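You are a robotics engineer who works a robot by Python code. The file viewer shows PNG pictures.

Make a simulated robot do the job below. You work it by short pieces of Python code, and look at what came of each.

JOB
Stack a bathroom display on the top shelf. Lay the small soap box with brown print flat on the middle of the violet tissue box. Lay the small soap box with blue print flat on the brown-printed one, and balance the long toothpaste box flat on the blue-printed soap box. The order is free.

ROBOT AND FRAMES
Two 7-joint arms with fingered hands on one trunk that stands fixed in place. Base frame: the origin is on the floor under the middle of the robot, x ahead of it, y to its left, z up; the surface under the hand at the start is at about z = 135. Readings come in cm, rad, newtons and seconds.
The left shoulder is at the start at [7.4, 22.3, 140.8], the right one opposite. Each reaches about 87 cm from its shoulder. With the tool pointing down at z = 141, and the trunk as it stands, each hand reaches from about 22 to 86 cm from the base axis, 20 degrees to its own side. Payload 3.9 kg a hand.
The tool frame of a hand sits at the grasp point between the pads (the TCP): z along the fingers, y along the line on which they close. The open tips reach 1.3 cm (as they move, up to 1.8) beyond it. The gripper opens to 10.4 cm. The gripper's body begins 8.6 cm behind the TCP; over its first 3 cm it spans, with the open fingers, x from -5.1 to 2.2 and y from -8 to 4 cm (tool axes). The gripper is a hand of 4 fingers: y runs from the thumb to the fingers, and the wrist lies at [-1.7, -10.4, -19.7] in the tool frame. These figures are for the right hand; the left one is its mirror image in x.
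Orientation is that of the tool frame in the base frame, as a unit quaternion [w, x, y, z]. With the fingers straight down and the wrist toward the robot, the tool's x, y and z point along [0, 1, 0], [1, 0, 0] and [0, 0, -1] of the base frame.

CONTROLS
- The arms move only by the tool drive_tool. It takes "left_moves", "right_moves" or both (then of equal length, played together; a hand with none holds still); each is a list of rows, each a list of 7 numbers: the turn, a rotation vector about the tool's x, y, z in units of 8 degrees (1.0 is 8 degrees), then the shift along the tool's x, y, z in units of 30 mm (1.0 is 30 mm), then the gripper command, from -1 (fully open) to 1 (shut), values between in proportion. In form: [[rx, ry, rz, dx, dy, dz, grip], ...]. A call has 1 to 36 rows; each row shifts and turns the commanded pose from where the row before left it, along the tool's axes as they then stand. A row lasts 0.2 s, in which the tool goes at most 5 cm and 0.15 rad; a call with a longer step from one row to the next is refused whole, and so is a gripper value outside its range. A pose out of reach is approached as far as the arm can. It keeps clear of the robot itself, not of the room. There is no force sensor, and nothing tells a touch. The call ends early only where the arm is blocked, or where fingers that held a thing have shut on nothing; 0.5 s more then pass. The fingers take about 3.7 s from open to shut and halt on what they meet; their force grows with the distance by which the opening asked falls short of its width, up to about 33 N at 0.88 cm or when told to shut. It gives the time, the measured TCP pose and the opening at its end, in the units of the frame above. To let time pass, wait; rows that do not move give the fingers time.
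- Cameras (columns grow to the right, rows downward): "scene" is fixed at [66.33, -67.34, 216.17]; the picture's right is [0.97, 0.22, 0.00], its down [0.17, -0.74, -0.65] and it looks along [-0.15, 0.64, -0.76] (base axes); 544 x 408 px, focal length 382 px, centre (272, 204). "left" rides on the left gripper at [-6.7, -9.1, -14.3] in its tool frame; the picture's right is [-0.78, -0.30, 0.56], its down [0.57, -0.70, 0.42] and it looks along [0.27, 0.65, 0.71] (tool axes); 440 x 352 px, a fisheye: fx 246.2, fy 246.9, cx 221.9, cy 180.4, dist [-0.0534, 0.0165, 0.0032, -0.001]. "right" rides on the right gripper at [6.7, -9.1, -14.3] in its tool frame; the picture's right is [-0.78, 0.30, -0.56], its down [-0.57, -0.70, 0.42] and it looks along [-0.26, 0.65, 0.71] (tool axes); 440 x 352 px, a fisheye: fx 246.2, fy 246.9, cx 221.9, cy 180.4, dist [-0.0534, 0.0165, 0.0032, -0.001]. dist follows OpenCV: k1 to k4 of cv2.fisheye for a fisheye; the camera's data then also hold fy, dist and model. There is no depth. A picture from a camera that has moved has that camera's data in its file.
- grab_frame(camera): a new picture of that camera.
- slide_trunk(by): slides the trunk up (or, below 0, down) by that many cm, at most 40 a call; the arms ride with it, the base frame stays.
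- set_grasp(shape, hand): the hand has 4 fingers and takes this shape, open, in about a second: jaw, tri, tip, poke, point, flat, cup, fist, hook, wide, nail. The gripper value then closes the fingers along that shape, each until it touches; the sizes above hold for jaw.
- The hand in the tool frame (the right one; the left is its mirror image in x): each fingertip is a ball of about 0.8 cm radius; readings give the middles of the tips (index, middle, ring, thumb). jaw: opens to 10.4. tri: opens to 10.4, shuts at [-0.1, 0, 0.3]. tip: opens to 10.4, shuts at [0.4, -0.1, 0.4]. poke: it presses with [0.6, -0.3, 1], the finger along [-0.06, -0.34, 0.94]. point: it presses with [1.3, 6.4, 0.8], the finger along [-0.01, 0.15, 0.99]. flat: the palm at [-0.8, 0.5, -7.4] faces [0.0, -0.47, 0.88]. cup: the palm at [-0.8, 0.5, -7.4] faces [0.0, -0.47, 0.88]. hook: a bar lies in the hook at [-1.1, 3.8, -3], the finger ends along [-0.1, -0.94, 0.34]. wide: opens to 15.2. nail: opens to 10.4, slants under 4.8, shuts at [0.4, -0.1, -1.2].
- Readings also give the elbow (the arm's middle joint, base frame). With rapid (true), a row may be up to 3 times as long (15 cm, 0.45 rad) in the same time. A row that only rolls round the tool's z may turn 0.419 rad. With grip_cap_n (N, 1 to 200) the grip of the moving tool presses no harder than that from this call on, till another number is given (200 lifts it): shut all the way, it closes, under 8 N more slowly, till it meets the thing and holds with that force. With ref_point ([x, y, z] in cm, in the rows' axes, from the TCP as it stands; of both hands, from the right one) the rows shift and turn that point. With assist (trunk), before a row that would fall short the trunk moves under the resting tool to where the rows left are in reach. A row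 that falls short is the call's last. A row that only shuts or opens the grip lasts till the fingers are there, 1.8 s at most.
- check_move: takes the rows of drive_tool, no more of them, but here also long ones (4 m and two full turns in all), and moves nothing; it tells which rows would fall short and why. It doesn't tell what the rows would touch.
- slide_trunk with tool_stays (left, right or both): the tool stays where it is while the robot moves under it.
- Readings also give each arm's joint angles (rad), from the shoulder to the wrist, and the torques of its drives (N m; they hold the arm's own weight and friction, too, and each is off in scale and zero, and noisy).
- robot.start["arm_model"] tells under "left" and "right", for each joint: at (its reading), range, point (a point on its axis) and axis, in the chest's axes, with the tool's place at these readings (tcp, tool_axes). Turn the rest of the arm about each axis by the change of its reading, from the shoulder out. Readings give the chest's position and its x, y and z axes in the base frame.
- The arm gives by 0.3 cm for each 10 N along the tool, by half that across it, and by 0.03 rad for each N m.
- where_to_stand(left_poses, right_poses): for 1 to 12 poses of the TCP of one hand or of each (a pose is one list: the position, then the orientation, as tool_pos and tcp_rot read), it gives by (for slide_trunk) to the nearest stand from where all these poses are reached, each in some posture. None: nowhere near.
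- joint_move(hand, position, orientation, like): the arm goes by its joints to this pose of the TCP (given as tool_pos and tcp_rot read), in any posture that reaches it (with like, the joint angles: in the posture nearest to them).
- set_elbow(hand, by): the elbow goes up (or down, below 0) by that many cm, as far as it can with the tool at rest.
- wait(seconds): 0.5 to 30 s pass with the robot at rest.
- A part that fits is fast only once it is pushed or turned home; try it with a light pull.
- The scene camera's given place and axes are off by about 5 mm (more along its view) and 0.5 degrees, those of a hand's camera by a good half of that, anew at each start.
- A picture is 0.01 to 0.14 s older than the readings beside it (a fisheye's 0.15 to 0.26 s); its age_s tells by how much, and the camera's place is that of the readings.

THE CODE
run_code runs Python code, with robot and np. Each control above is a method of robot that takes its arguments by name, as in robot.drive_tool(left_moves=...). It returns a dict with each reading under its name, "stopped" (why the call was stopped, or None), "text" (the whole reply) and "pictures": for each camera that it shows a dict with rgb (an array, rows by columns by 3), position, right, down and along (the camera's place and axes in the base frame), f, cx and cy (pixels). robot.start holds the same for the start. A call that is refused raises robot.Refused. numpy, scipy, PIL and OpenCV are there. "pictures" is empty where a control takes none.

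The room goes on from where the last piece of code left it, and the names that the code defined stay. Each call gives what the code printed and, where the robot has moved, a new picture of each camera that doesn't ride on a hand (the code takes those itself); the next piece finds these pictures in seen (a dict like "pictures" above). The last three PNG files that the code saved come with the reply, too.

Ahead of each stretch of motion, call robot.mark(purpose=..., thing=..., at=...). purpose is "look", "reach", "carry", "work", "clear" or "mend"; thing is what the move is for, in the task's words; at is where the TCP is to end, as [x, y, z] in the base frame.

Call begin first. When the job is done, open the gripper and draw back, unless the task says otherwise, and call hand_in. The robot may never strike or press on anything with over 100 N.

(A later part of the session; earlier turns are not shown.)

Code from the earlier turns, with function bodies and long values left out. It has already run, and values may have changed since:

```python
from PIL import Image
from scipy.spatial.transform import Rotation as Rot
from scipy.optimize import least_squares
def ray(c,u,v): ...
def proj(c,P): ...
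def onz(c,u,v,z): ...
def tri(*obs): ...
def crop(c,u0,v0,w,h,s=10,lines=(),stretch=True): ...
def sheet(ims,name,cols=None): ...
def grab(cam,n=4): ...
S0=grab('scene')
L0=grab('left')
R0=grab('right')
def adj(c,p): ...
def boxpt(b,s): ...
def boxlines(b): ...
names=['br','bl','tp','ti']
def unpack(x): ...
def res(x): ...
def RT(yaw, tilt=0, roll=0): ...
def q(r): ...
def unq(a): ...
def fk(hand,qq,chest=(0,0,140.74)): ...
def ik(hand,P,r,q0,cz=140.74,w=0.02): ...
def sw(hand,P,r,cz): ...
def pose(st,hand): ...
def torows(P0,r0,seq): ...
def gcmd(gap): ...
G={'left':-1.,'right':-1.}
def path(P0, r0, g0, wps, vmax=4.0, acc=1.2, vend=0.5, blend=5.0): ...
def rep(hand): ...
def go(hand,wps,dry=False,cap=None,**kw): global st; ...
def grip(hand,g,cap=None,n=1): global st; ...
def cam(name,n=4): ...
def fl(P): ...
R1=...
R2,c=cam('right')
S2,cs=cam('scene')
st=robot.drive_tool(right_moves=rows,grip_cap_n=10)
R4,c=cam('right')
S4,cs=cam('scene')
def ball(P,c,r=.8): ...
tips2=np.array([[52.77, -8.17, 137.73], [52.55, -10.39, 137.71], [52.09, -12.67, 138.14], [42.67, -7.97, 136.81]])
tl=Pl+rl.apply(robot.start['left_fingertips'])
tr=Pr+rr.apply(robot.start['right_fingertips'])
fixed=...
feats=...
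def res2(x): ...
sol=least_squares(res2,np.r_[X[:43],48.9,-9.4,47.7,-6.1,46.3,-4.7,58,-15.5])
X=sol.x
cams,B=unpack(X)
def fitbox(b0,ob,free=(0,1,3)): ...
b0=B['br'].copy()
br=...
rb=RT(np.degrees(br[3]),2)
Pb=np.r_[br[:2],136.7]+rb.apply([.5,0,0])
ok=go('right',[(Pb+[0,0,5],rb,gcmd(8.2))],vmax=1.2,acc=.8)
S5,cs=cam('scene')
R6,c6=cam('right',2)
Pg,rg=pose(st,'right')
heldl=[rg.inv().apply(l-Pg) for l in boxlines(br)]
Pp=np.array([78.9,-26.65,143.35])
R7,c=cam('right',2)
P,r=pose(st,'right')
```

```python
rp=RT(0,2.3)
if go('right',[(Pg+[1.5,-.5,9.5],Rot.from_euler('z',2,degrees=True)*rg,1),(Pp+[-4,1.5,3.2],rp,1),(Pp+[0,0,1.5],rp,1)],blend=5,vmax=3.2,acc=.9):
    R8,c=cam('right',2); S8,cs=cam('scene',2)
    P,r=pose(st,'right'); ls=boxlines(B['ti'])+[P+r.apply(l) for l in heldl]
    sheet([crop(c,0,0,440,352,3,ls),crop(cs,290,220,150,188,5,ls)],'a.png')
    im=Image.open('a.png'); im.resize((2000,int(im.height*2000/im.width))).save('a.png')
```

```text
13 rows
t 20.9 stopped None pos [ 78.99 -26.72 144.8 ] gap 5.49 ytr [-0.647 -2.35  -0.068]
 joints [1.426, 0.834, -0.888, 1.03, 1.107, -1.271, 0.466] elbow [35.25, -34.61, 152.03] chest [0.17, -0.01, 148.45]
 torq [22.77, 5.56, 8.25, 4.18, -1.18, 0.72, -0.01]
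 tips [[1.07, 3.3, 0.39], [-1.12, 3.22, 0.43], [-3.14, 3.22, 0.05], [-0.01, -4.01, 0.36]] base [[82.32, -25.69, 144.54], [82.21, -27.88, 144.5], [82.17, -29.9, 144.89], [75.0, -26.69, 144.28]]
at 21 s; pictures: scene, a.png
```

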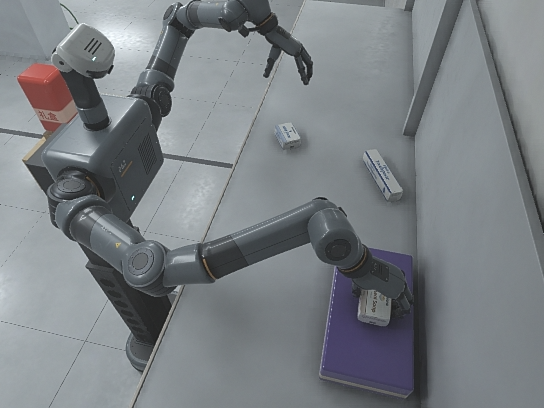

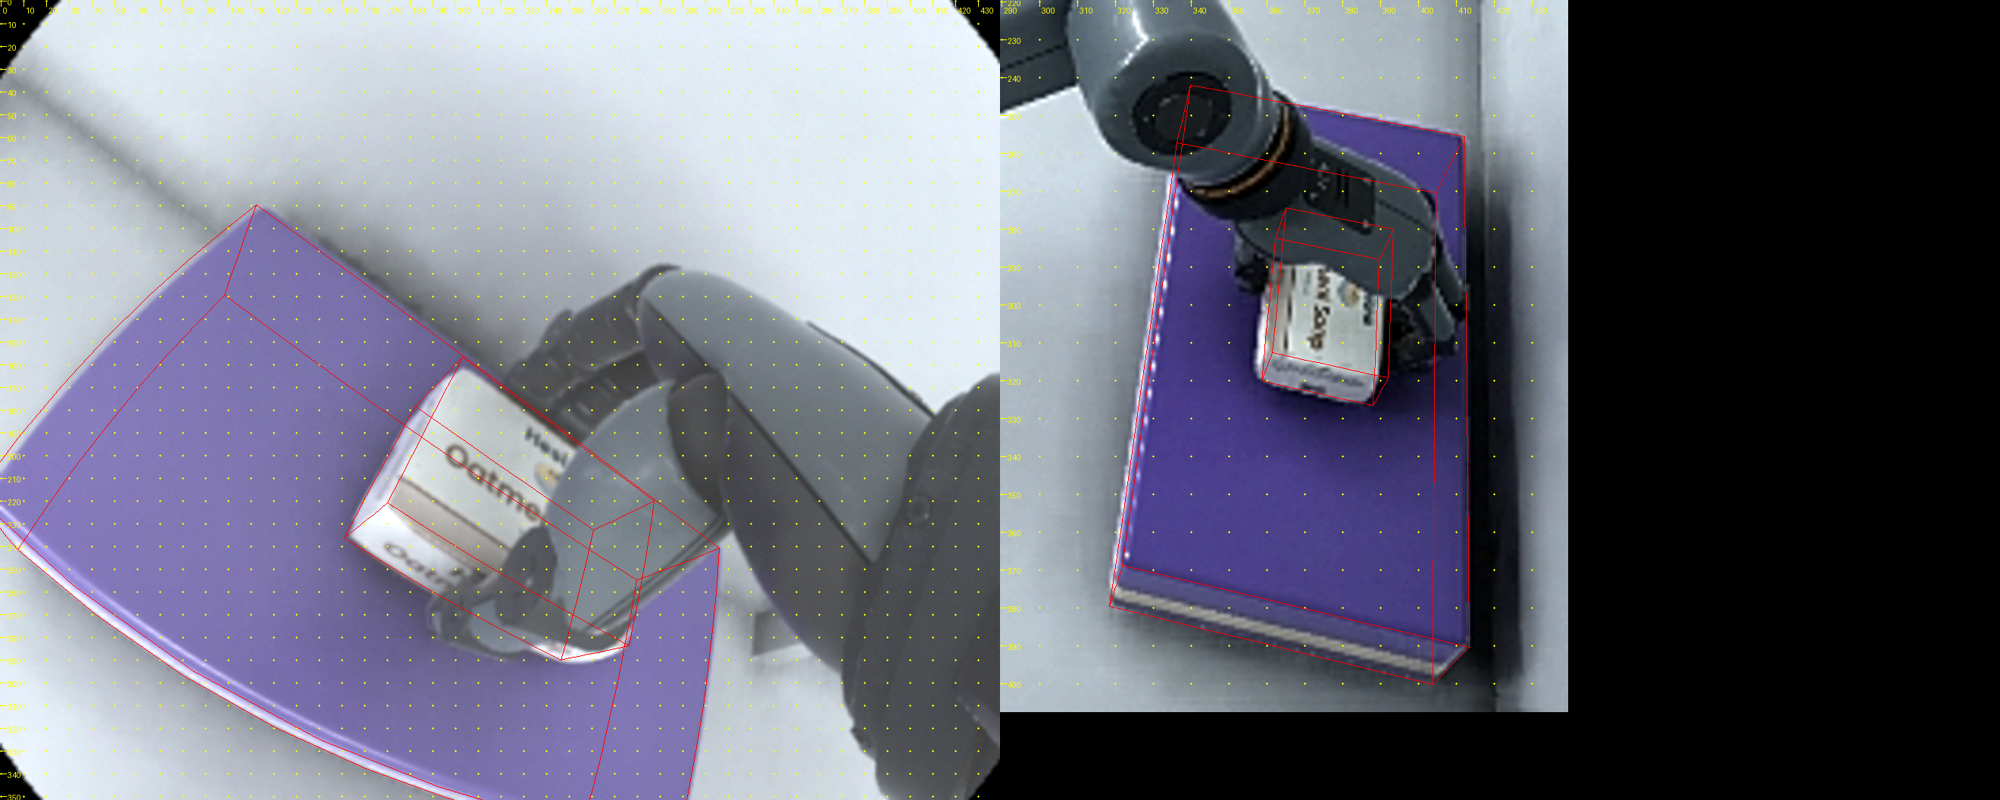

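```python
Pp=np.array([79.0,-26.65,143.35])
go('right',[(Pp,RT(0,2.1),1)],vmax=.6,acc=.6,vend=.25)
R9,c=cam('right',2); S9,cs=cam('scene',2)
P,r=pose(st,'right'); ls=boxlines(B['ti'])+[P+r.apply(l) for l in heldl]
sheet([crop(c,130,130,180,180,5,ls),crop(cs,330,260,90,90,10,ls)],'a.png')
c8=adj(R8,X[12:18])
sheet([crop(c8,90,70,50,50,12,boxlines(B['ti'])),crop(c8,295,220,50,50,12,boxlines(B['ti']))],'b.png')
```

```text
4 rows
t 22.0 stopped None pos [ 78.81 -26.76 143.68] gap 5.4 ytr [ 0.326 -2.026 -0.087]
 joints [1.405, 0.836, -0.885, 1.04, 1.108, -1.258, 0.454] elbow [35.04, -34.63, 151.45] chest [-0.1, -0.08, 148.46]
 torq [18.07, 3.43, 6.49, 3.73, -0.31, -0.19, -0.17]
 tips [[1.07, 3.3, 0.39], [-1.12, 3.22, 0.43], [-3.22, 3.32, -0.07], [-0.01, -4.01, 0.36]] base [[82.12, -25.67, 143.41], [82.05, -27.86, 143.37], [82.14, -29.96, 143.87], [74.82, -26.79, 143.18]]
at 22 s; pictures: scene, a.png, b.png
```

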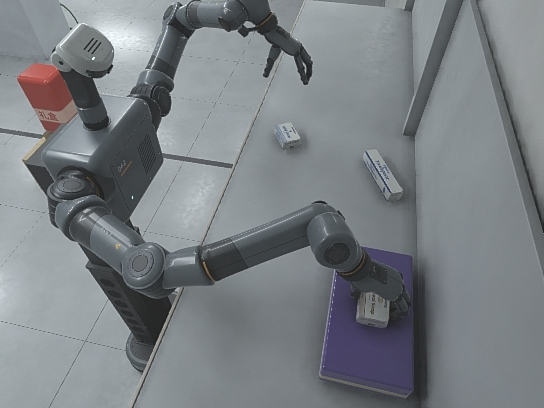

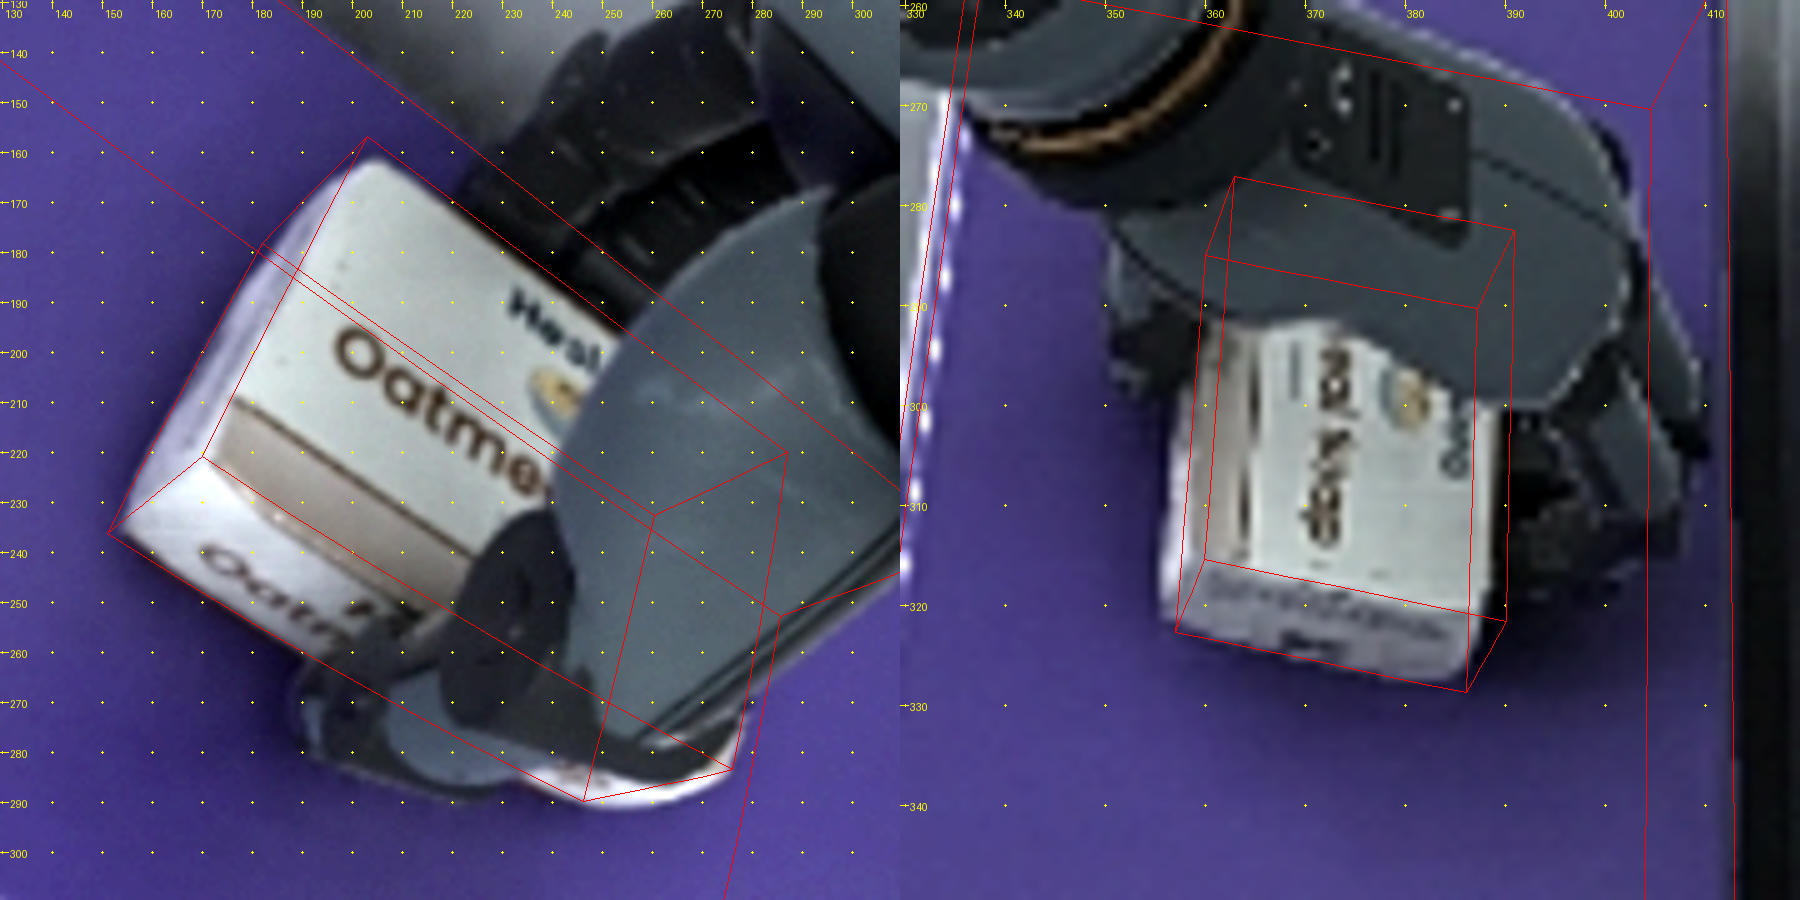

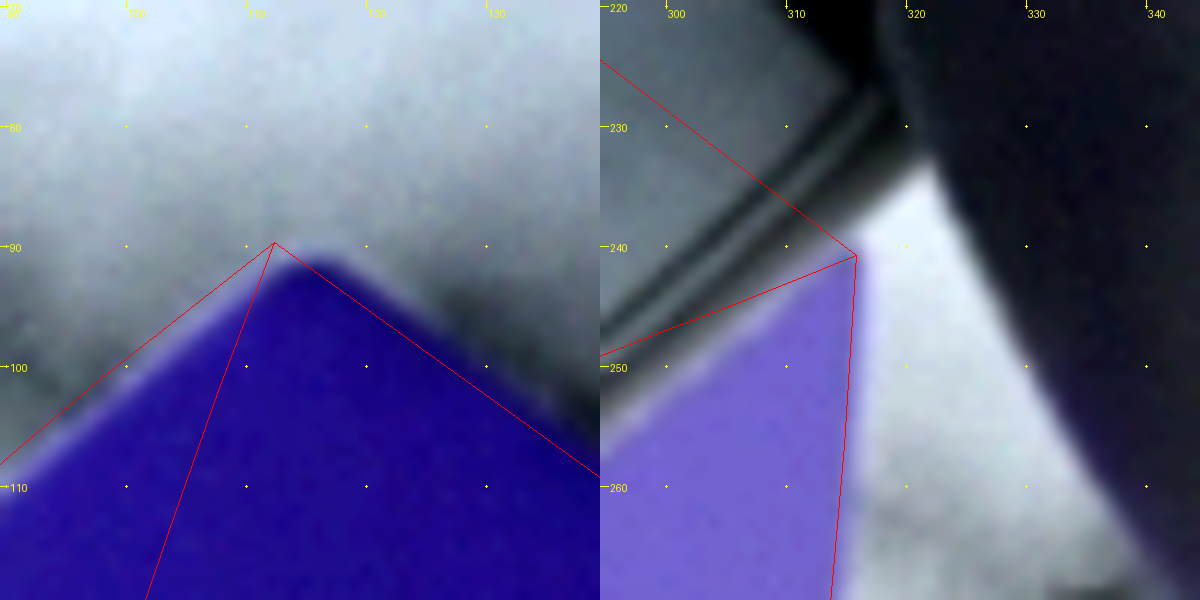

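```python
Pw=np.array([76,-24.5,151.5])
robot.mark(purpose='clear',thing='small soap box with brown print',at=fl(Pw))
grip('right',gcmd(8.2))
P0,r0=pose(st,'right')
ok=st['right_finger_gap']>7.5 and go('right',[(P0+[0,0,5.5],RT(0,6),gcmd(8.2)),(Pw,RT(2,6),gcmd(8.2))],vmax=2.5,acc=.8,blend=2)
R10,c=cam('right',2); S10,cs=cam('scene',2)
b1=np.array([78.5,-27.35,142.05,0.005,5.78,8.73,3.3])
sheet([crop(c,130,172,180,180,5,boxlines(b1)),crop(cs,330,260,90,90,10,boxlines(b1))],'a.png')
tp=B['tp']
for t in (2,3,4,5,6):
    r=RT(np.degrees(tp[3]),t); Pt=np.r_[tp[:2],137.0]+r.apply([-.5,0,0])
    print(t,[round(float(sw('left',Pt+[0,0,h],r,148.3)),1) for h in (0,3,5)],robot.where_to_stand(left_poses=[fl(Pt)+q(r),fl(Pt+[0,0,4])+q(r)])['text'])
```

```text
t 23.5 stopped None pos [ 78.82 -26.55 143.28] gap 8.29 ytr [ 0.328 -1.701 -0.248]
 joints [1.4, 0.836, -0.887, 1.045, 1.107, -1.258, 0.456] elbow [34.94, -34.91, 151.23] chest [-0.01, -0.03, 148.45]
 torq [22.73, 5.21, 7.92, 3.86, -1.0, 0.54, -0.04]
 tips [[1.02, 4.85, 0.44], [-1.1, 4.91, 0.46], [-3.35, 4.76, -0.05], [0.09, -5.1, 0.4]] base [[83.68, -25.5, 142.98], [83.75, -27.62, 142.97], [83.6, -29.87, 143.49], [73.73, -26.49, 142.73]]
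7 rows
t 25.3 stopped None pos [ 76.04 -24.66 151.46] gap 8.2 ytr [ 1.764 -6.33   0.389]
 joints [1.468, 0.937, -0.853, 1.223, 1.141, -1.335, 0.527] elbow [33.82, -36.42, 154.28] chest [0.07, 0.07, 148.25]
 torq [21.85, 3.89, 8.82, 2.78, -0.93, 0.51, -0.09]
 tips [[1.02, 4.85, 0.44], [-1.1, 4.91, 0.46], [-3.35, 4.76, -0.05], [-0.02, -4.99, 0.3]] base [[80.87, -23.49, 151.56], [81.0, -25.6, 151.54], [80.87, -27.86, 152.01], [71.12, -24.83, 150.61]]
2 [63.0, 63.5, 63.9] by: None
3 [62.7, 63.2, 63.6] by: None
4 [62.4, 62.9, 63.2] by: None
5 [62.1, 62.6, 62.9] by: None
6 [61.9, 62.3, 62.6] by: None
at 25 s; pictures: scene, a.png
```

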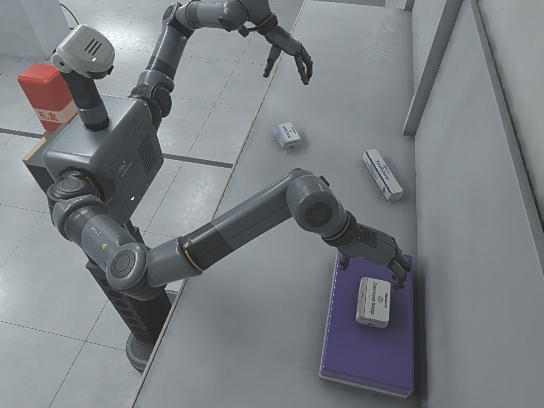

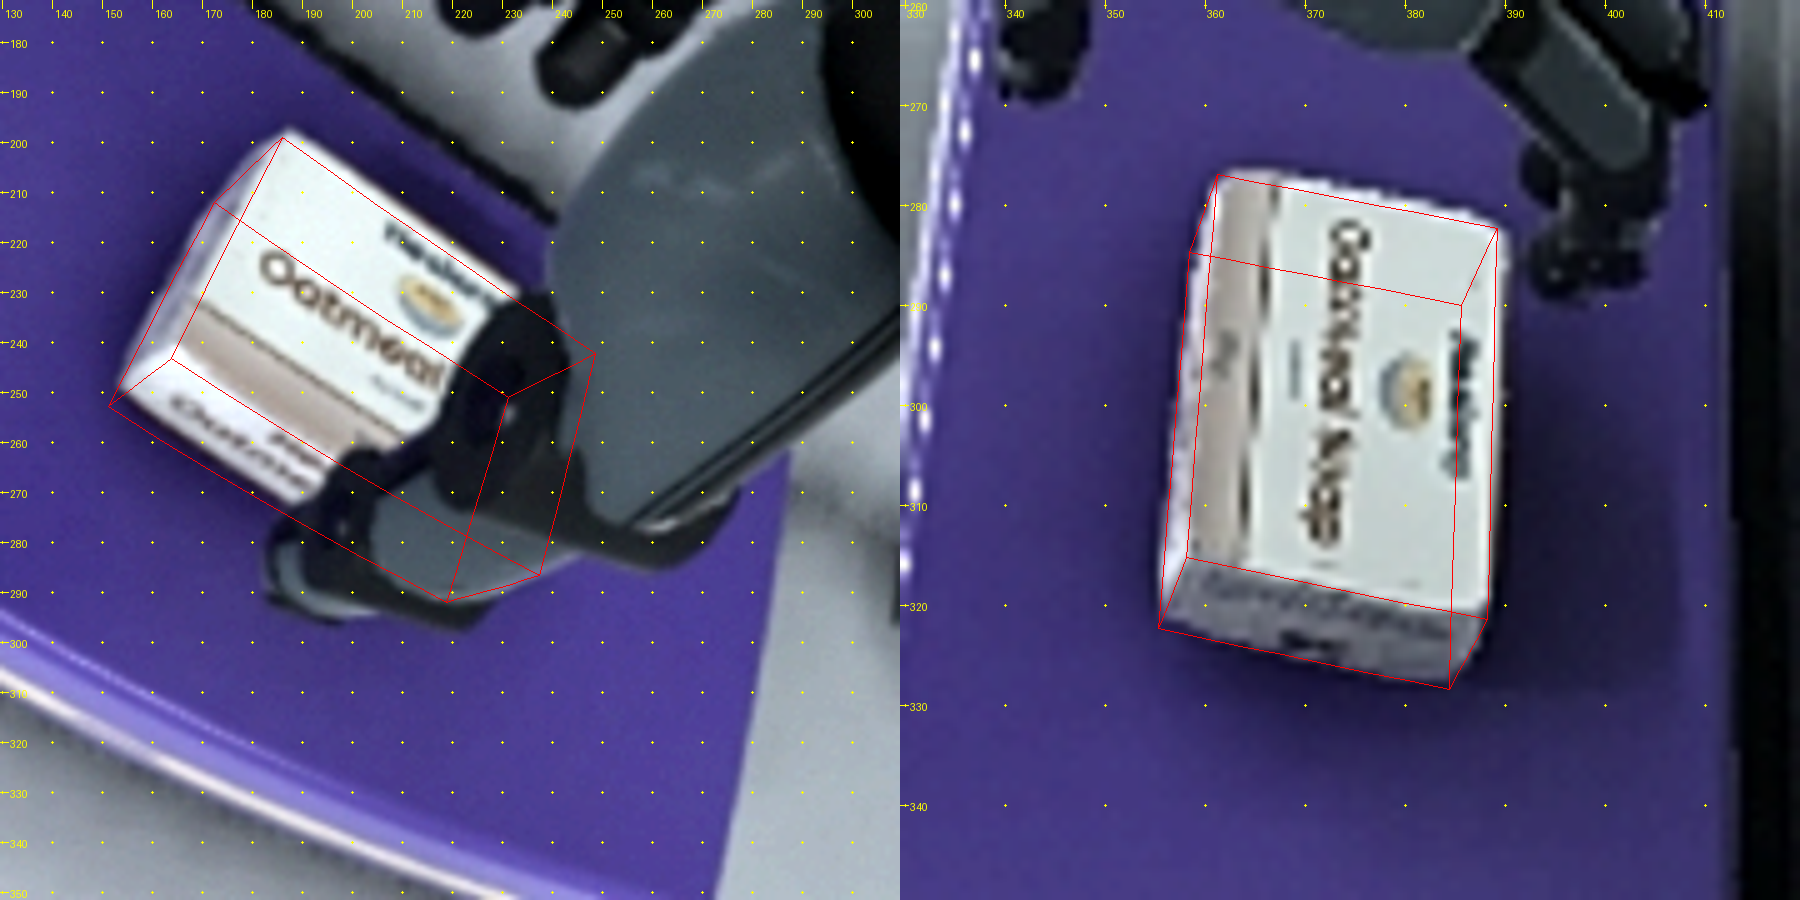

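```python
b1[:2]=78.62,-27.28
P0,r0=pose(st,'left'); ql=np.array(st['left_joint angles']); print(P0,ql)
for t in (2,4,6,8,10,13):
    r=RT(np.degrees(tp[3]),t); Pt=np.r_[tp[:2],137.0]+r.apply([-.5,0,0])
    seq=path(P0,r0,-1,[(Pt+[-3,0,9],r,gcmd(6.6)),(Pt+[0,0,4.5],r,gcmd(6.6)),(Pt,r,gcmd(6.6))])
    print(t,robot.check_move(left_moves=torows(P0,r0,seq))['text'])
    print('   ',ik('left',Pt,r,ql,148.3,w=.003),ik('left',Pt+[0,0,4.5],r,ql,148.3,w=.003),robot.where_to_stand(left_poses=[fl(Pt)+q(r),fl(Pt+[0,0,4])+q(r)])['text'])
qr=np.array(st['right_joint angles'])
for t in (10,15,20,25,30):
    r=RT(np.degrees(tp[3]),t); Pt=np.r_[tp[:2],137.3]
    print('right',t,ik('right',Pt,r,qr,148.3,w=.003))
```

```text
[ 47.78  31.51 156.73] [ 0.272  1.986  0.389  2.075  1.868 -1.391  0.703]
2 left hand would fall short: row 7, 8, 9, 10, 11, 12 (row 7: joint 1, 2 at its end (1 is at the shoulder); short by 0.7 cm and 0.017 rad; another posture of the arm reaches the last pose; with assist the robot looks for a place from which the rows are in reach)
left fingertips at the last pose, as now bent (base frame): [[85.9, 19.4, 136.9], [85.0, 21.5, 136.8], [83.9, 23.6, 137.2], [74.7, 15.1, 136.7]]
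    (array([-1.102,  2.516,  1.07 ,  1.756,  1.2  , -0.815,  1.595]), np.float64(15.515841324361029)) (array([-1.102,  2.516,  1.152,  1.717,  1.255, -0.878,  1.519]), np.float64(14.950752542769)) by: None
4 left hand would fall short: row 8, 9, 10, 11, 12 (row 8: joint 1, 2 at its end (1 is at the shoulder); short by 4.0 cm and 0.052 rad; another posture of the arm reaches the last pose; with assist the robot looks for a place from which the rows are in reach)
left fingertips at the last pose, as now bent (base frame): [[85.9, 19.3, 137.1], [84.9, 21.4, 137.0], [83.8, 23.6, 137.4], [74.7, 15.1, 136.4]]
    (array([-1.102,  2.516,  1.062,  1.763,  1.154, -0.811,  1.626]), np.float64(15.303347395993496)) (array([-1.102,  2.516,  1.144,  1.725,  1.212, -0.873,  1.547]), np.float64(14.706265228494667)) by: None
6 left hand would fall short: row 8, 9, 10, 11, 12 (row 8: joint 1, 2 at its end (1 is at the shoulder); short by 3.8 cm and 0.052 rad; another posture of the arm reaches the last pose; with assist the robot looks for a place from which the rows are in reach)
left fingertips at the last pose, as now bent (base frame): [[85.9, 19.4, 137.3], [84.9, 21.5, 137.2], [83.8, 23.6, 137.6], [74.8, 15.1, 136.2]]
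    (array([-1.102,  2.516,  1.053,  1.77 ,  1.108, -0.808,  1.656]), np.float64(15.106640204028393)) (array([-1.102,  2.516,  1.135,  1.733,  1.168, -0.868,  1.575]), np.float64(14.476233621311843)) by: None
8 left hand would fall short: row 8, 9, 10, 11, 12 (row 8: joint 1, 2 at its end (1 is at the shoulder); short by 3.5 cm and 0.052 rad; another posture of the arm reaches the last pose; with assist the robot looks for a place from which the rows are in reach)
left fingertips at the last pose, as now bent (base frame): [[85.9, 19.4, 137.5], [84.9, 21.5, 137.4], [83.8, 23.6, 137.8], [74.8, 15.1, 136.0]]
    (array([-1.102,  2.516,  1.044,  1.777,  1.062, -0.807,  1.687]), np.float64(14.926157220688628)) (array([-1.102,  2.516,  1.126,  1.741,  1.123, -0.865,  1.604]), np.float64(14.261159132408908)) by: None
10 left hand would fall short: row 8, 9, 10, 11, 12 (row 8: joint 1, 2 at its end (1 is at the shoulder); short by 3.2 cm and 0.052 rad; another posture of the arm reaches the last pose; with assist the robot looks for a place from which the rows are in reach)
left fingertips at the last pose, as now bent (base frame): [[85.8, 19.3, 137.7], [84.9, 21.5, 137.6], [83.8, 23.6, 138.0], [74.8, 15.1, 135.8]]
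    (array([-1.102,  2.516,  1.035,  1.784,  1.015, -0.806,  1.719]), np.float64(14.762300944465135)) (array([-1.102,  2.516,  1.117,  1.748,  1.079, -0.862,  1.633]), np.float64(14.061520051100363)) by: 0.0
13 left hand would fall short: row 8, 9, 10, 11, 12 (row 8: joint 1, 2 at its end (1 is at the shoulder); short by 2.9 cm and 0.035 rad; another posture of the arm reaches the last pose; with assist the robot looks for a place from which the rows are in reach)
left fingertips at the last pose, as now bent (base frame): [[85.8, 19.3, 138.0], [84.9, 21.4, 137.9], [83.7, 23.5, 138.3], [74.9, 15.1, 135.5]]
    (array([-1.102,  2.516,  1.021,  1.793,  0.945, -0.806,  1.766]), np.float64(14.548476195472496)) (array([-1.102,  2.516,  1.103,  1.759,  1.011, -0.859,  1.677]), np.float64(13.791980055577568)) by: 0.0
right 10 (array([ 1.782, -0.034, -1.552,  0.4  ,  1.571, -0.714,  0.462]), np.float64(2.7578470485871383))
right 15 (array([ 1.776, -0.039, -1.612,  0.4  ,  1.567, -0.629,  0.506]), np.float64(1.4644770850708568))
right 20 (array([ 1.769, -0.046, -1.687,  0.4  ,  1.559, -0.537,  0.569]), np.float64(0.24170073420825808))
right 25 (array([ 1.551,  0.034, -1.163,  0.611,  0.79 , -0.607,  0.725]), np.float64(0.00017574356876233656))
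right 30 (array([ 1.458,  0.08 , -1.115,  0.73 ,  0.54 , -0.574,  0.871]), np.float64(0.00011890327004869032))
at 25 s; pictures: scene
```

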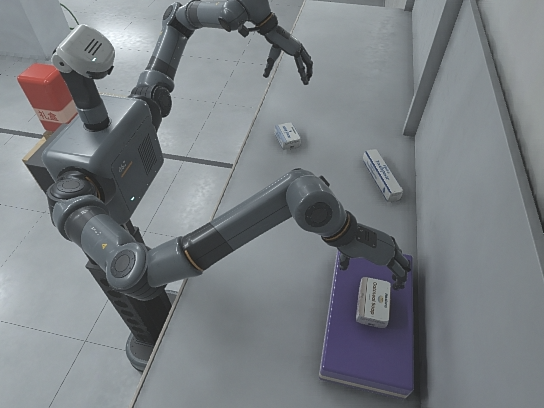

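```python
rt=RT(np.degrees(tp[3]),3); Pt=np.r_[tp[:2],136.9]+rt.apply([-.5,0,0])
for seed in ([1.4,0.84,-0.885,1.04,1.1,-1.26,0.45],[1.2,.9,-.5,1.0,.9,-1.2,.9],[1.7,.9,-1.4,1.0,1.5,-1.2,.9]):
    qa,e=ik('left',Pt,rt,np.array(seed),148.3,w=.003); qb,e2=ik('left',Pt+[-1,0,6],rt,qa,148.3,w=.003)
    print(qa,e,qb,e2,fk('left',qa,(0,0,148.3))[2][3])
    for s in np.linspace(0,1,6):
        P,r,pts=fk('left',ql+(qb-ql)*s,(0,0,148.3)); print('   ',P.round(1),pts[3].round(1),(r*RT(0).inv()).as_euler('ZYX',degrees=True).round(0))
```

```text
[ 1.414  0.574 -1.044  0.965  0.78  -1.378  1.129] 3.757192063462655e-05 [ 1.492  0.603 -1.007  0.986  0.819 -1.47   1.089] 4.63910906498859e-06 [ 37.425  27.779 148.697]
    [ 47.7  31.5 156.7] [  9.   48.1 161.6] [-0.  0.  0.]
    [ 54.1  39.7 156.1] [ 12.7  50.2 154.8] [ 13.  -2. -16.]
    [ 61.6  42.  150.5] [ 19.3  49.1 149.7] [ 21.   3. -24.]
    [ 69.4  37.  144.2] [ 27.   44.6 147.4] [ 25.   9. -23.]
    [ 75.4  27.8 140.9] [ 33.6  37.2 148.2] [ 26.   8. -14.]
    [ 79.   17.8 142.9] [ 37.4  27.9 151.4] [27. -3. -0.]
[ 1.353  0.504 -0.868  0.932  0.626 -1.422  1.061] 3.127495116869867e-05 [ 1.433  0.531 -0.833  0.953  0.661 -1.516  1.023] 4.607893765725402e-06 [ 37.498  26.586 146.791]
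    [ 47.7  31.5 156.7] [  9.   48.1 161.6] [-0.  0.  0.]
    [ 54.1  40.4 157. ] [ 12.8  50.3 154.5] [ 14.  -4. -15.]
    [ 61.7  43.6 151.5] [ 19.5  49.  148.9] [ 22.   0. -24.]
    [ 69.6  39.  145. ] [ 27.2  44.2 146.2] [ 26.   6. -23.]
    [ 75.8  29.2 141.4] [ 33.9  36.4 146.7] [ 27.   7. -14.]
    [ 79.   17.8 142.9] [ 37.7  26.6 149.5] [27. -3. -0.]
[ 1.66   0.684 -1.576  1.03   1.198 -1.19   1.28 ] 3.334715392407645e-05 [ 1.741  0.72  -1.539  1.049  1.245 -1.275  1.228] 5.143508801383546e-06 [ 36.84   28.615 155.209]
    [ 47.7  31.5 156.7] [  9.   48.1 161.6] [-0.  0.  0.]
    [ 54.2  37.6 154. ] [ 12.7  50.1 155.4] [ 12.   2. -18.]
    [ 61.8  37.  147.5] [ 19.5  48.9 151.3] [ 17.  10. -28.]
    [ 68.9  30.6 141.3] [ 27.1  44.5 150.5] [ 20.  16. -26.]
    [ 74.3  23.  138.7] [ 33.3  37.5 153. ] [ 24.  13. -14.]
    [ 79.   17.8 142.9] [ 36.2  28.9 157.9] [27. -3. -0.]
at 25 s; pictures: none, as the robot has not moved
```

```python
qa,_=ik('left',Pt,rt,np.array([1.4,0.84,-0.885,1.04,1.1,-1.26,0.45]),148.3,w=.003)
Pj=Pt+[-5,0,12]
qj,e=ik('left',Pj,RT(np.degrees(tp[3]),5),qa,148.3,w=.003); print(qj,e)
zs=[fk('left',ql+(qj-ql)*s,(0,0,148.3))[0].round(1) for s in np.linspace(0,1,8)];print(zs)
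robot.mark(purpose='reach',thing='long toothpaste box',at=fl(Pt))
st=robot.joint_move(hand='left',position=fl(Pj),orientation=q(RT(np.degrees(tp[3]),5)),like=[float(v) for v in qj]); rep('left')
if st['stopped'] is None:
    go('left',[(Pt+[-.3,0,5],rt,gcmd(6.6))],vmax=2.2,acc=.9)
L1,c=cam('left',3); S11,cs=cam('scene',2)
sheet([crop(c,130,100,290,252,4,boxlines(tp)),crop(cs,330,110,100,100,8,boxlines(tp))],'a.png')
im=Image.open('a.png'); im.crop((0,0,1960,1008)).save('a.png')
```

```text
[ 1.504  0.723 -0.942  1.232  0.824 -1.628  1.136] 2.724698433429788e-05
[array([ 47.7,  31.5, 156.7]), array([ 51.3,  37. , 157. ]), array([ 55.5,  40.1, 155. ]), array([ 60.3,  40.1, 151.8]), array([ 65.2,  37. , 148.8]), array([ 69.6,  31.6, 146.9]), array([ 72.9,  24.9, 146.8]), array([ 75. ,  17.8, 148.9])]
t 28.2 stopped None pos [ 75.01  17.95 148.96] gap 10.38 ytr [26.603 -4.799 -0.135]
 joints [1.491, 0.705, -0.904, 1.218, 0.796, -1.639, 1.115] elbow [36.63, 31.08, 152.22] chest [0.08, 0.11, 148.23]
 torq [21.73, 5.12, 7.32, 1.6, -1.4, 0.36, 0.03]
 tips [[-1.15, 5.89, 0.34], [1.17, 5.91, 0.36], [3.57, 6.07, 0.04], [0.06, -6.03, 0.1]] base [[80.8, 19.56, 149.12], [79.78, 21.65, 149.09], [78.82, 23.85, 149.42], [69.62, 15.32, 148.36]]
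7 rows
t 30.2 stopped None pos [ 79.82  17.75 141.91] gap 6.49 ytr [26.75  -3.124  0.174]
 joints [1.484, 0.55, -0.976, 0.909, 0.77, -1.447, 1.061] elbow [37.58, 26.56, 150.75] chest [0.09, 0.07, 148.23]
 torq [22.73, 5.54, 6.01, 1.84, -1.39, 0.54, 0.09]
 tips [[-0.99, 4.06, 0.39], [1.05, 4.24, 0.42], [3.28, 4.04, 0.02], [-0.02, -4.03, 0.27]] base [[83.9, 18.7, 141.74], [83.15, 20.6, 141.72], [81.95, 22.49, 142.12], [76.25, 15.93, 141.42]]
at 30 s; pictures: scene, a.png
```

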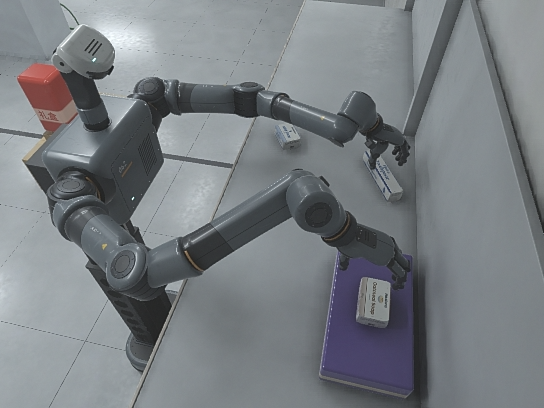

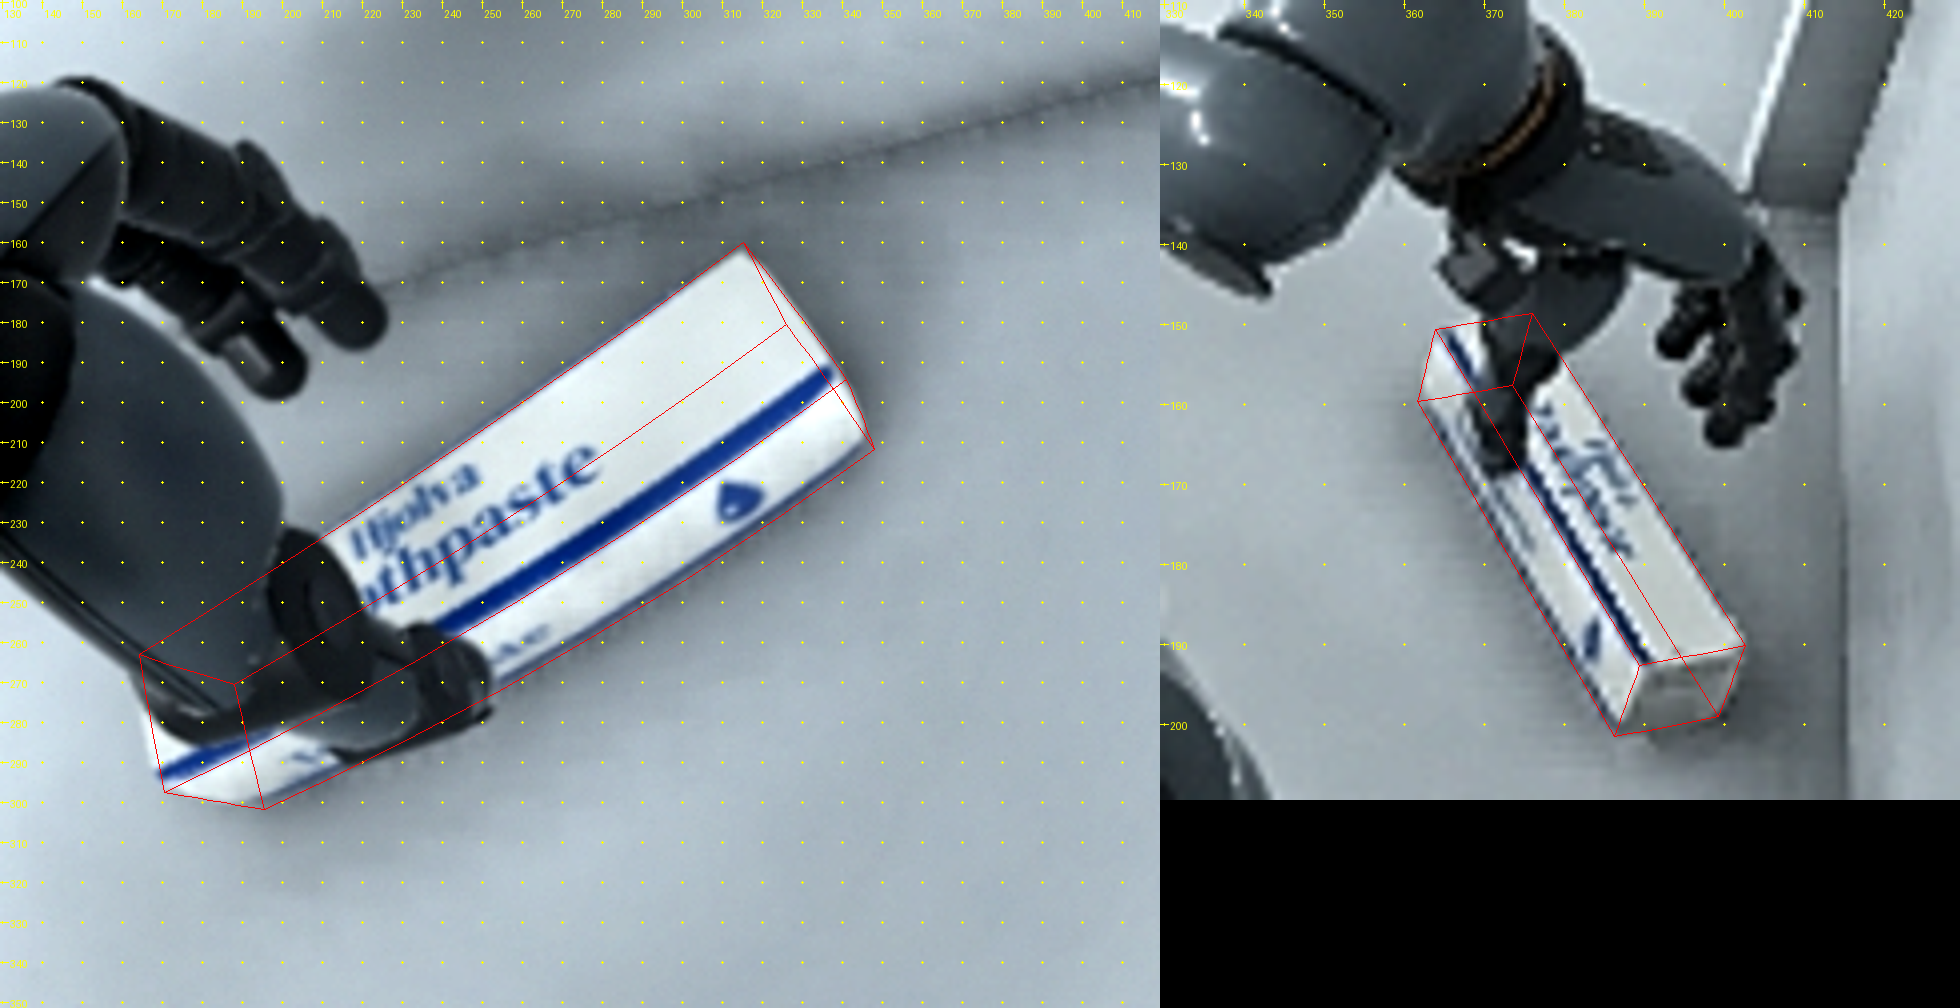

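```python
Pt[2]=137.0
ok=go('left',[(Pt,rt,gcmd(6.6))],vmax=1.5,acc=.8,vend=.3)
if ok:
    grip('left',1,cap=18)
L2,c6=cam('left',2)
Pg,rg=pose(st,'left')
heldl=[rg.inv().apply(l-Pg) for l in boxlines(tp)]
Pm=np.array([68,6,Pg[2]]); rm=RT(20,3)
print(sw('right',Pm,RT(20,5),148.3),ik('right',Pm,RT(20,5),qr,148.3,w=.003))
robot.mark(purpose='carry',thing='long toothpaste box',at=fl(Pm))
if ok and 3.3<st['left_finger_gap']<4.6:
    go('left',[(Pg+[-.3,-.2,2.2],rg,1)],vmax=1.0,acc=.7,vend=.7)
L3,c=cam('left',2)
P,r=pose(st,'left')
sheet([crop(c6,110,80,240,240,4,boxlines(tp)),crop(c,110,80,240,240,4,[P+r.apply(l) for l in heldl])],'a.png')
```

```text
6 rows
t 31.7 stopped None pos [ 80.16  17.71 136.9 ] gap 6.55 ytr [26.751 -3.282  0.136]
 joints [1.396, 0.545, -0.986, 0.944, 0.723, -1.395, 1.108] elbow [37.42, 27.19, 147.87] chest [0.1, 0.07, 148.23]
 torq [22.33, 6.51, 6.73, 2.35, -1.43, 0.47, 0.06]
 tips [[-1.14, 4.17, 0.41], [1.08, 4.1, 0.35], [3.28, 4.04, 0.02], [0.03, -4.14, 0.24]] base [[84.41, 18.58, 136.73], [83.35, 20.53, 136.79], [82.29, 22.45, 137.12], [76.47, 15.88, 136.42]]
t 33.6 stopped None pos [ 80.16  17.73 136.9 ] gap 3.52 ytr [26.75  -3.124  0.174]
 joints [1.396, 0.545, -0.984, 0.944, 0.723, -1.395, 1.107] elbow [37.42, 27.19, 147.87] chest [0.12, 0.08, 148.23]
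 torq [23.34, 5.82, 6.61, 1.87, -1.36, 0.42, 0.04]
 tips [[-0.83, 2.48, 0.42], [1.06, 2.38, 0.4], [3.22, 2.48, 0.01], [0.01, -2.78, 0.31]] base [[82.76, 18.11, 136.61], [81.82, 19.76, 136.63], [80.92, 21.72, 137.03], [77.69, 16.5, 136.44]]
55.19344699329019 (array([ 1.362,  0.547, -1.048,  1.518,  0.885, -1.255,  0.889]), np.float64(3.60957887232985e-05))
4 rows
t 34.8 stopped None pos [ 79.9   17.52 139.14] gap 3.46 ytr [26.751 -3.282  0.136]
 joints [1.426, 0.548, -0.969, 0.946, 0.731, -1.428, 1.091] elbow [37.39, 26.83, 148.74] chest [0.12, 0.06, 148.23]
 torq [23.66, 5.85, 6.95, 2.02, -1.53, 0.49, 0.04]
 tips [[-0.83, 2.48, 0.42], [1.06, 2.38, 0.4], [3.18, 2.35, -0.03], [0.05, -2.85, 0.29]] base [[82.51, 17.91, 138.86], [81.56, 19.55, 138.88], [80.56, 21.41, 139.31], [77.35, 16.29, 138.69]]
at 35 s; pictures: scene, a.png
```

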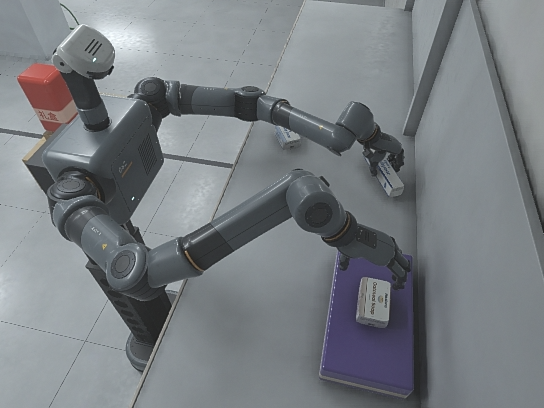

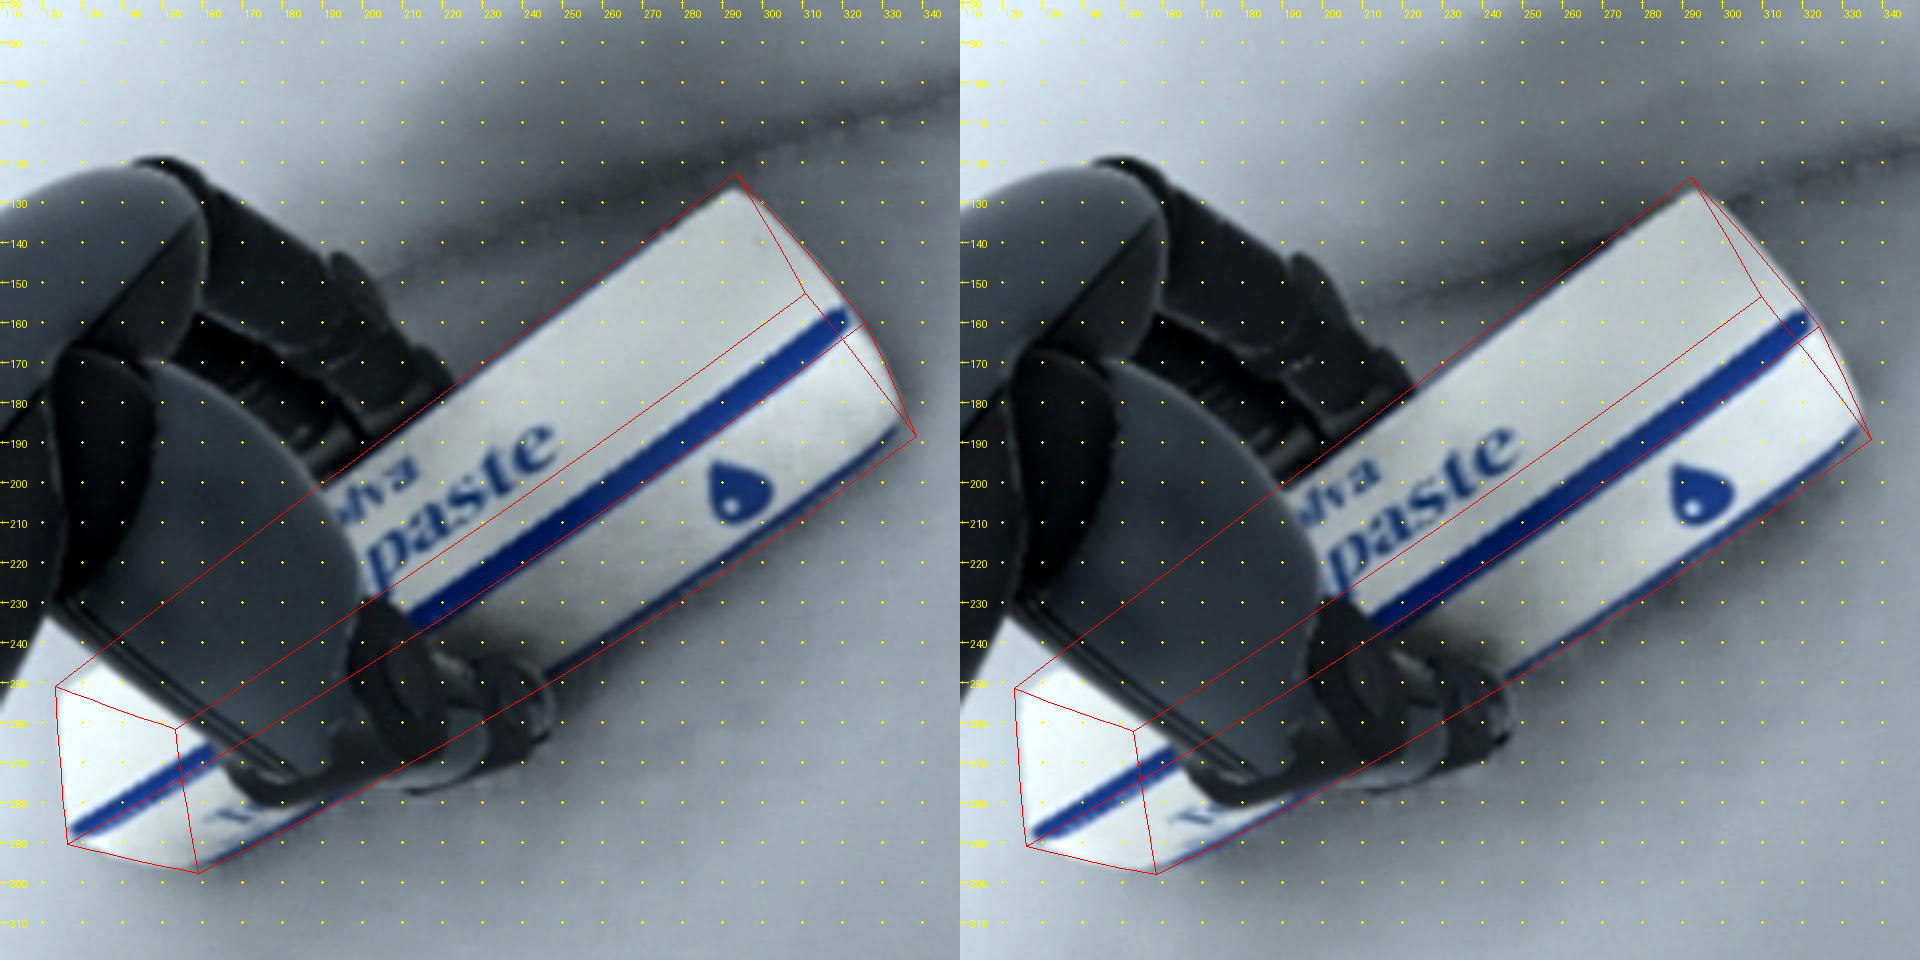

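```python
rm=Rot.from_euler('z',-11.75,degrees=True)*rg
ok=go('left',[(Pg+[-2,-2,3.6],rg,1),(Pm+[0,0,3.6],rm,1),(Pm,rm,1)],vmax=3,acc=.7,vend=.2,blend=3)
L4,c=cam('left',2)
P,r=pose(st,'left')
crop(c,110,80,240,240,4,[P+r.apply(l) for l in heldl]).save('a.png')
Pl=np.array([48,54,157.])
go('left',[(P+[0,0,9],rm,gcmd(6.6)),([58,30,153],RT(15,3),gcmd(6.6)),(Pl,RT(20,3),gcmd(6.6))],dry=True)
```

```text
12 rows
t 37.6 stopped None pos [ 67.93   6.07 136.91] gap 3.46 ytr [14.794 -2.774 -0.033]
 joints [1.251, 0.642, -0.949, 1.618, 0.707, -1.644, 1.3] elbow [36.19, 31.02, 145.18] chest [0.13, 0.08, 148.42]
 torq [19.77, 5.07, 9.37, 2.4, -1.64, 0.31, 0.12]
 tips [[-0.83, 2.48, 0.42], [1.06, 2.38, 0.4], [3.18, 2.35, -0.03], [0.05, -2.85, 0.29]] base [[70.56, 5.9, 136.61], [69.98, 7.71, 136.63], [69.39, 9.74, 137.05], [65.18, 5.39, 136.48]]
19 every row is in reach
left fingertips at the last pose, as now bent (base frame): [[50.3, 53.9, 156.7], [49.6, 55.8, 156.7], [48.9, 57.7, 157.1], [45.0, 52.9, 156.5]]
at 38 s; pictures: scene, a.png
```

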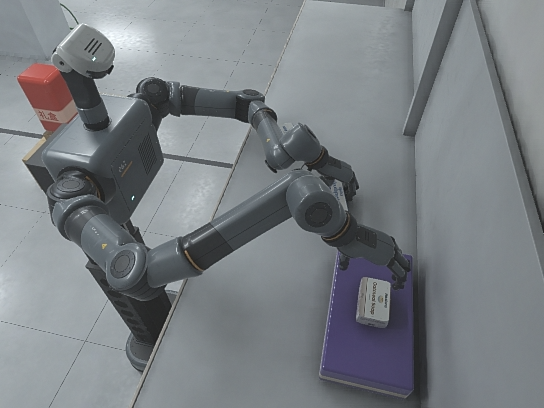

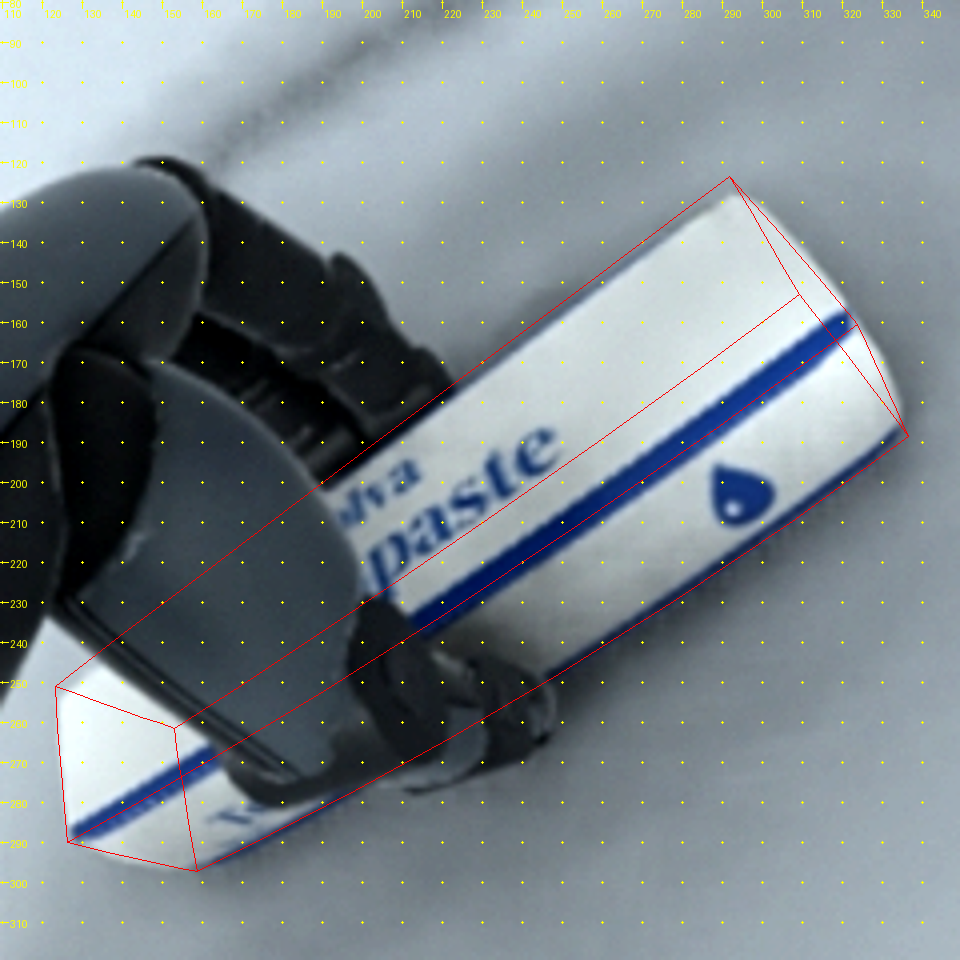

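```python
P,r=pose(st,'left')
cen=P+r.apply(rg.inv().apply(np.r_[tp[:2],137.]-Pg)); tp2=tp.copy(); tp2[:2]=cen[:2]; tp2[3]=np.radians(14.8); print(tp2)
robot.mark(purpose='clear',thing='long toothpaste box',at=fl(Pl))
grip('left',gcmd(6.4))
ok=st['left_finger_gap']>5.7 and go('left',[(P+[0,0,10],rm,gcmd(6.4)),([58,30,153],RT(15,3),gcmd(8.5)),(Pl,RT(20,3),-1)],blend=5)
bl=B['bl']
rb=RT(np.degrees(bl[3]),2.5)
Pb=np.r_[bl[:2],136.72]+rb.apply([.5,.1,0])
if ok:
    robot.mark(purpose='reach',thing='small soap box with blue print',at=fl(Pb))
    ok=go('right',[(Pb+[2,-4,12],rb,gcmd(8.2)),(Pb+[0,0,5],rb,gcmd(8.2))],blend=8,vmax=4.4)
R11,c=cam('right',3); S12,cs=cam('scene',2); L5,cl=cam('left',2)
sheet([crop(c,100,130,200,200,5,boxlines(bl)),crop(cl,240,100,200,200,5,boxlines(bl))],'a.png')
```

```text
[ 67.736   6.641 135.12    0.258   3.98   17.887   3.707]
t 38.9 stopped None pos [ 67.96   6.01 136.97] gap 6.32 ytr [14.794 -2.774 -0.033]
 joints [1.251, 0.642, -0.949, 1.618, 0.709, -1.644, 1.3] elbow [36.19, 31.02, 145.18] chest [0.13, 0.08, 148.42]
 torq [19.12, 4.66, 8.82, 2.03, -1.42, 0.28, 0.06]
 tips [[-1.0, 3.95, 0.28], [1.09, 4.05, 0.4], [3.26, 4.04, 0.01], [0.03, -4.13, 0.28]] base [[72.04, 6.05, 136.88], [71.61, 8.1, 136.77], [71.03, 10.19, 137.15], [63.98, 4.99, 136.49]]
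19 rows
t 43.0 stopped None pos [ 47.65  53.84 156.89] gap 10.31 ytr [20.204 -3.21   0.004]
 joints [0.286, 1.55, 0.504, 1.756, 1.307, -1.74, 0.487] elbow [11.97, 50.84, 150.27] chest [-0.04, -0.04, 148.24]
 torq [8.83, 13.73, 7.13, 0.74, -0.98, 0.76, 0.1]
 tips [[-1.17, 5.74, 0.32], [1.08, 5.9, 0.35], [3.49, 5.92, 0.08], [0.05, -6.02, 0.07]] base [[53.45, 54.73, 156.89], [52.82, 56.89, 156.87], [52.0, 59.16, 157.14], [42.0, 51.81, 156.48]]
19 rows
t 47.8 stopped None pos [ 48.88  30.39 141.71] gap 8.2 ytr [31.432 -2.56   0.122]
 joints [1.73, 0.072, -1.136, 1.412, 1.007, -1.393, 1.159] elbow [35.72, -11.0, 153.28] chest [-0.06, 0.01, 148.26]
 torq [15.93, 4.83, 9.77, 1.87, -1.32, 0.13, -0.05]
 tips [[1.02, 4.85, 0.44], [-1.1, 4.91, 0.46], [-3.35, 4.76, -0.05], [-0.02, -4.99, 0.3]] base [[52.5, 33.8, 141.49], [53.66, 32.02, 141.47], [54.68, 30.01, 141.97], [44.65, 27.78, 141.19]]
at 48 s; pictures: scene, a.png
```

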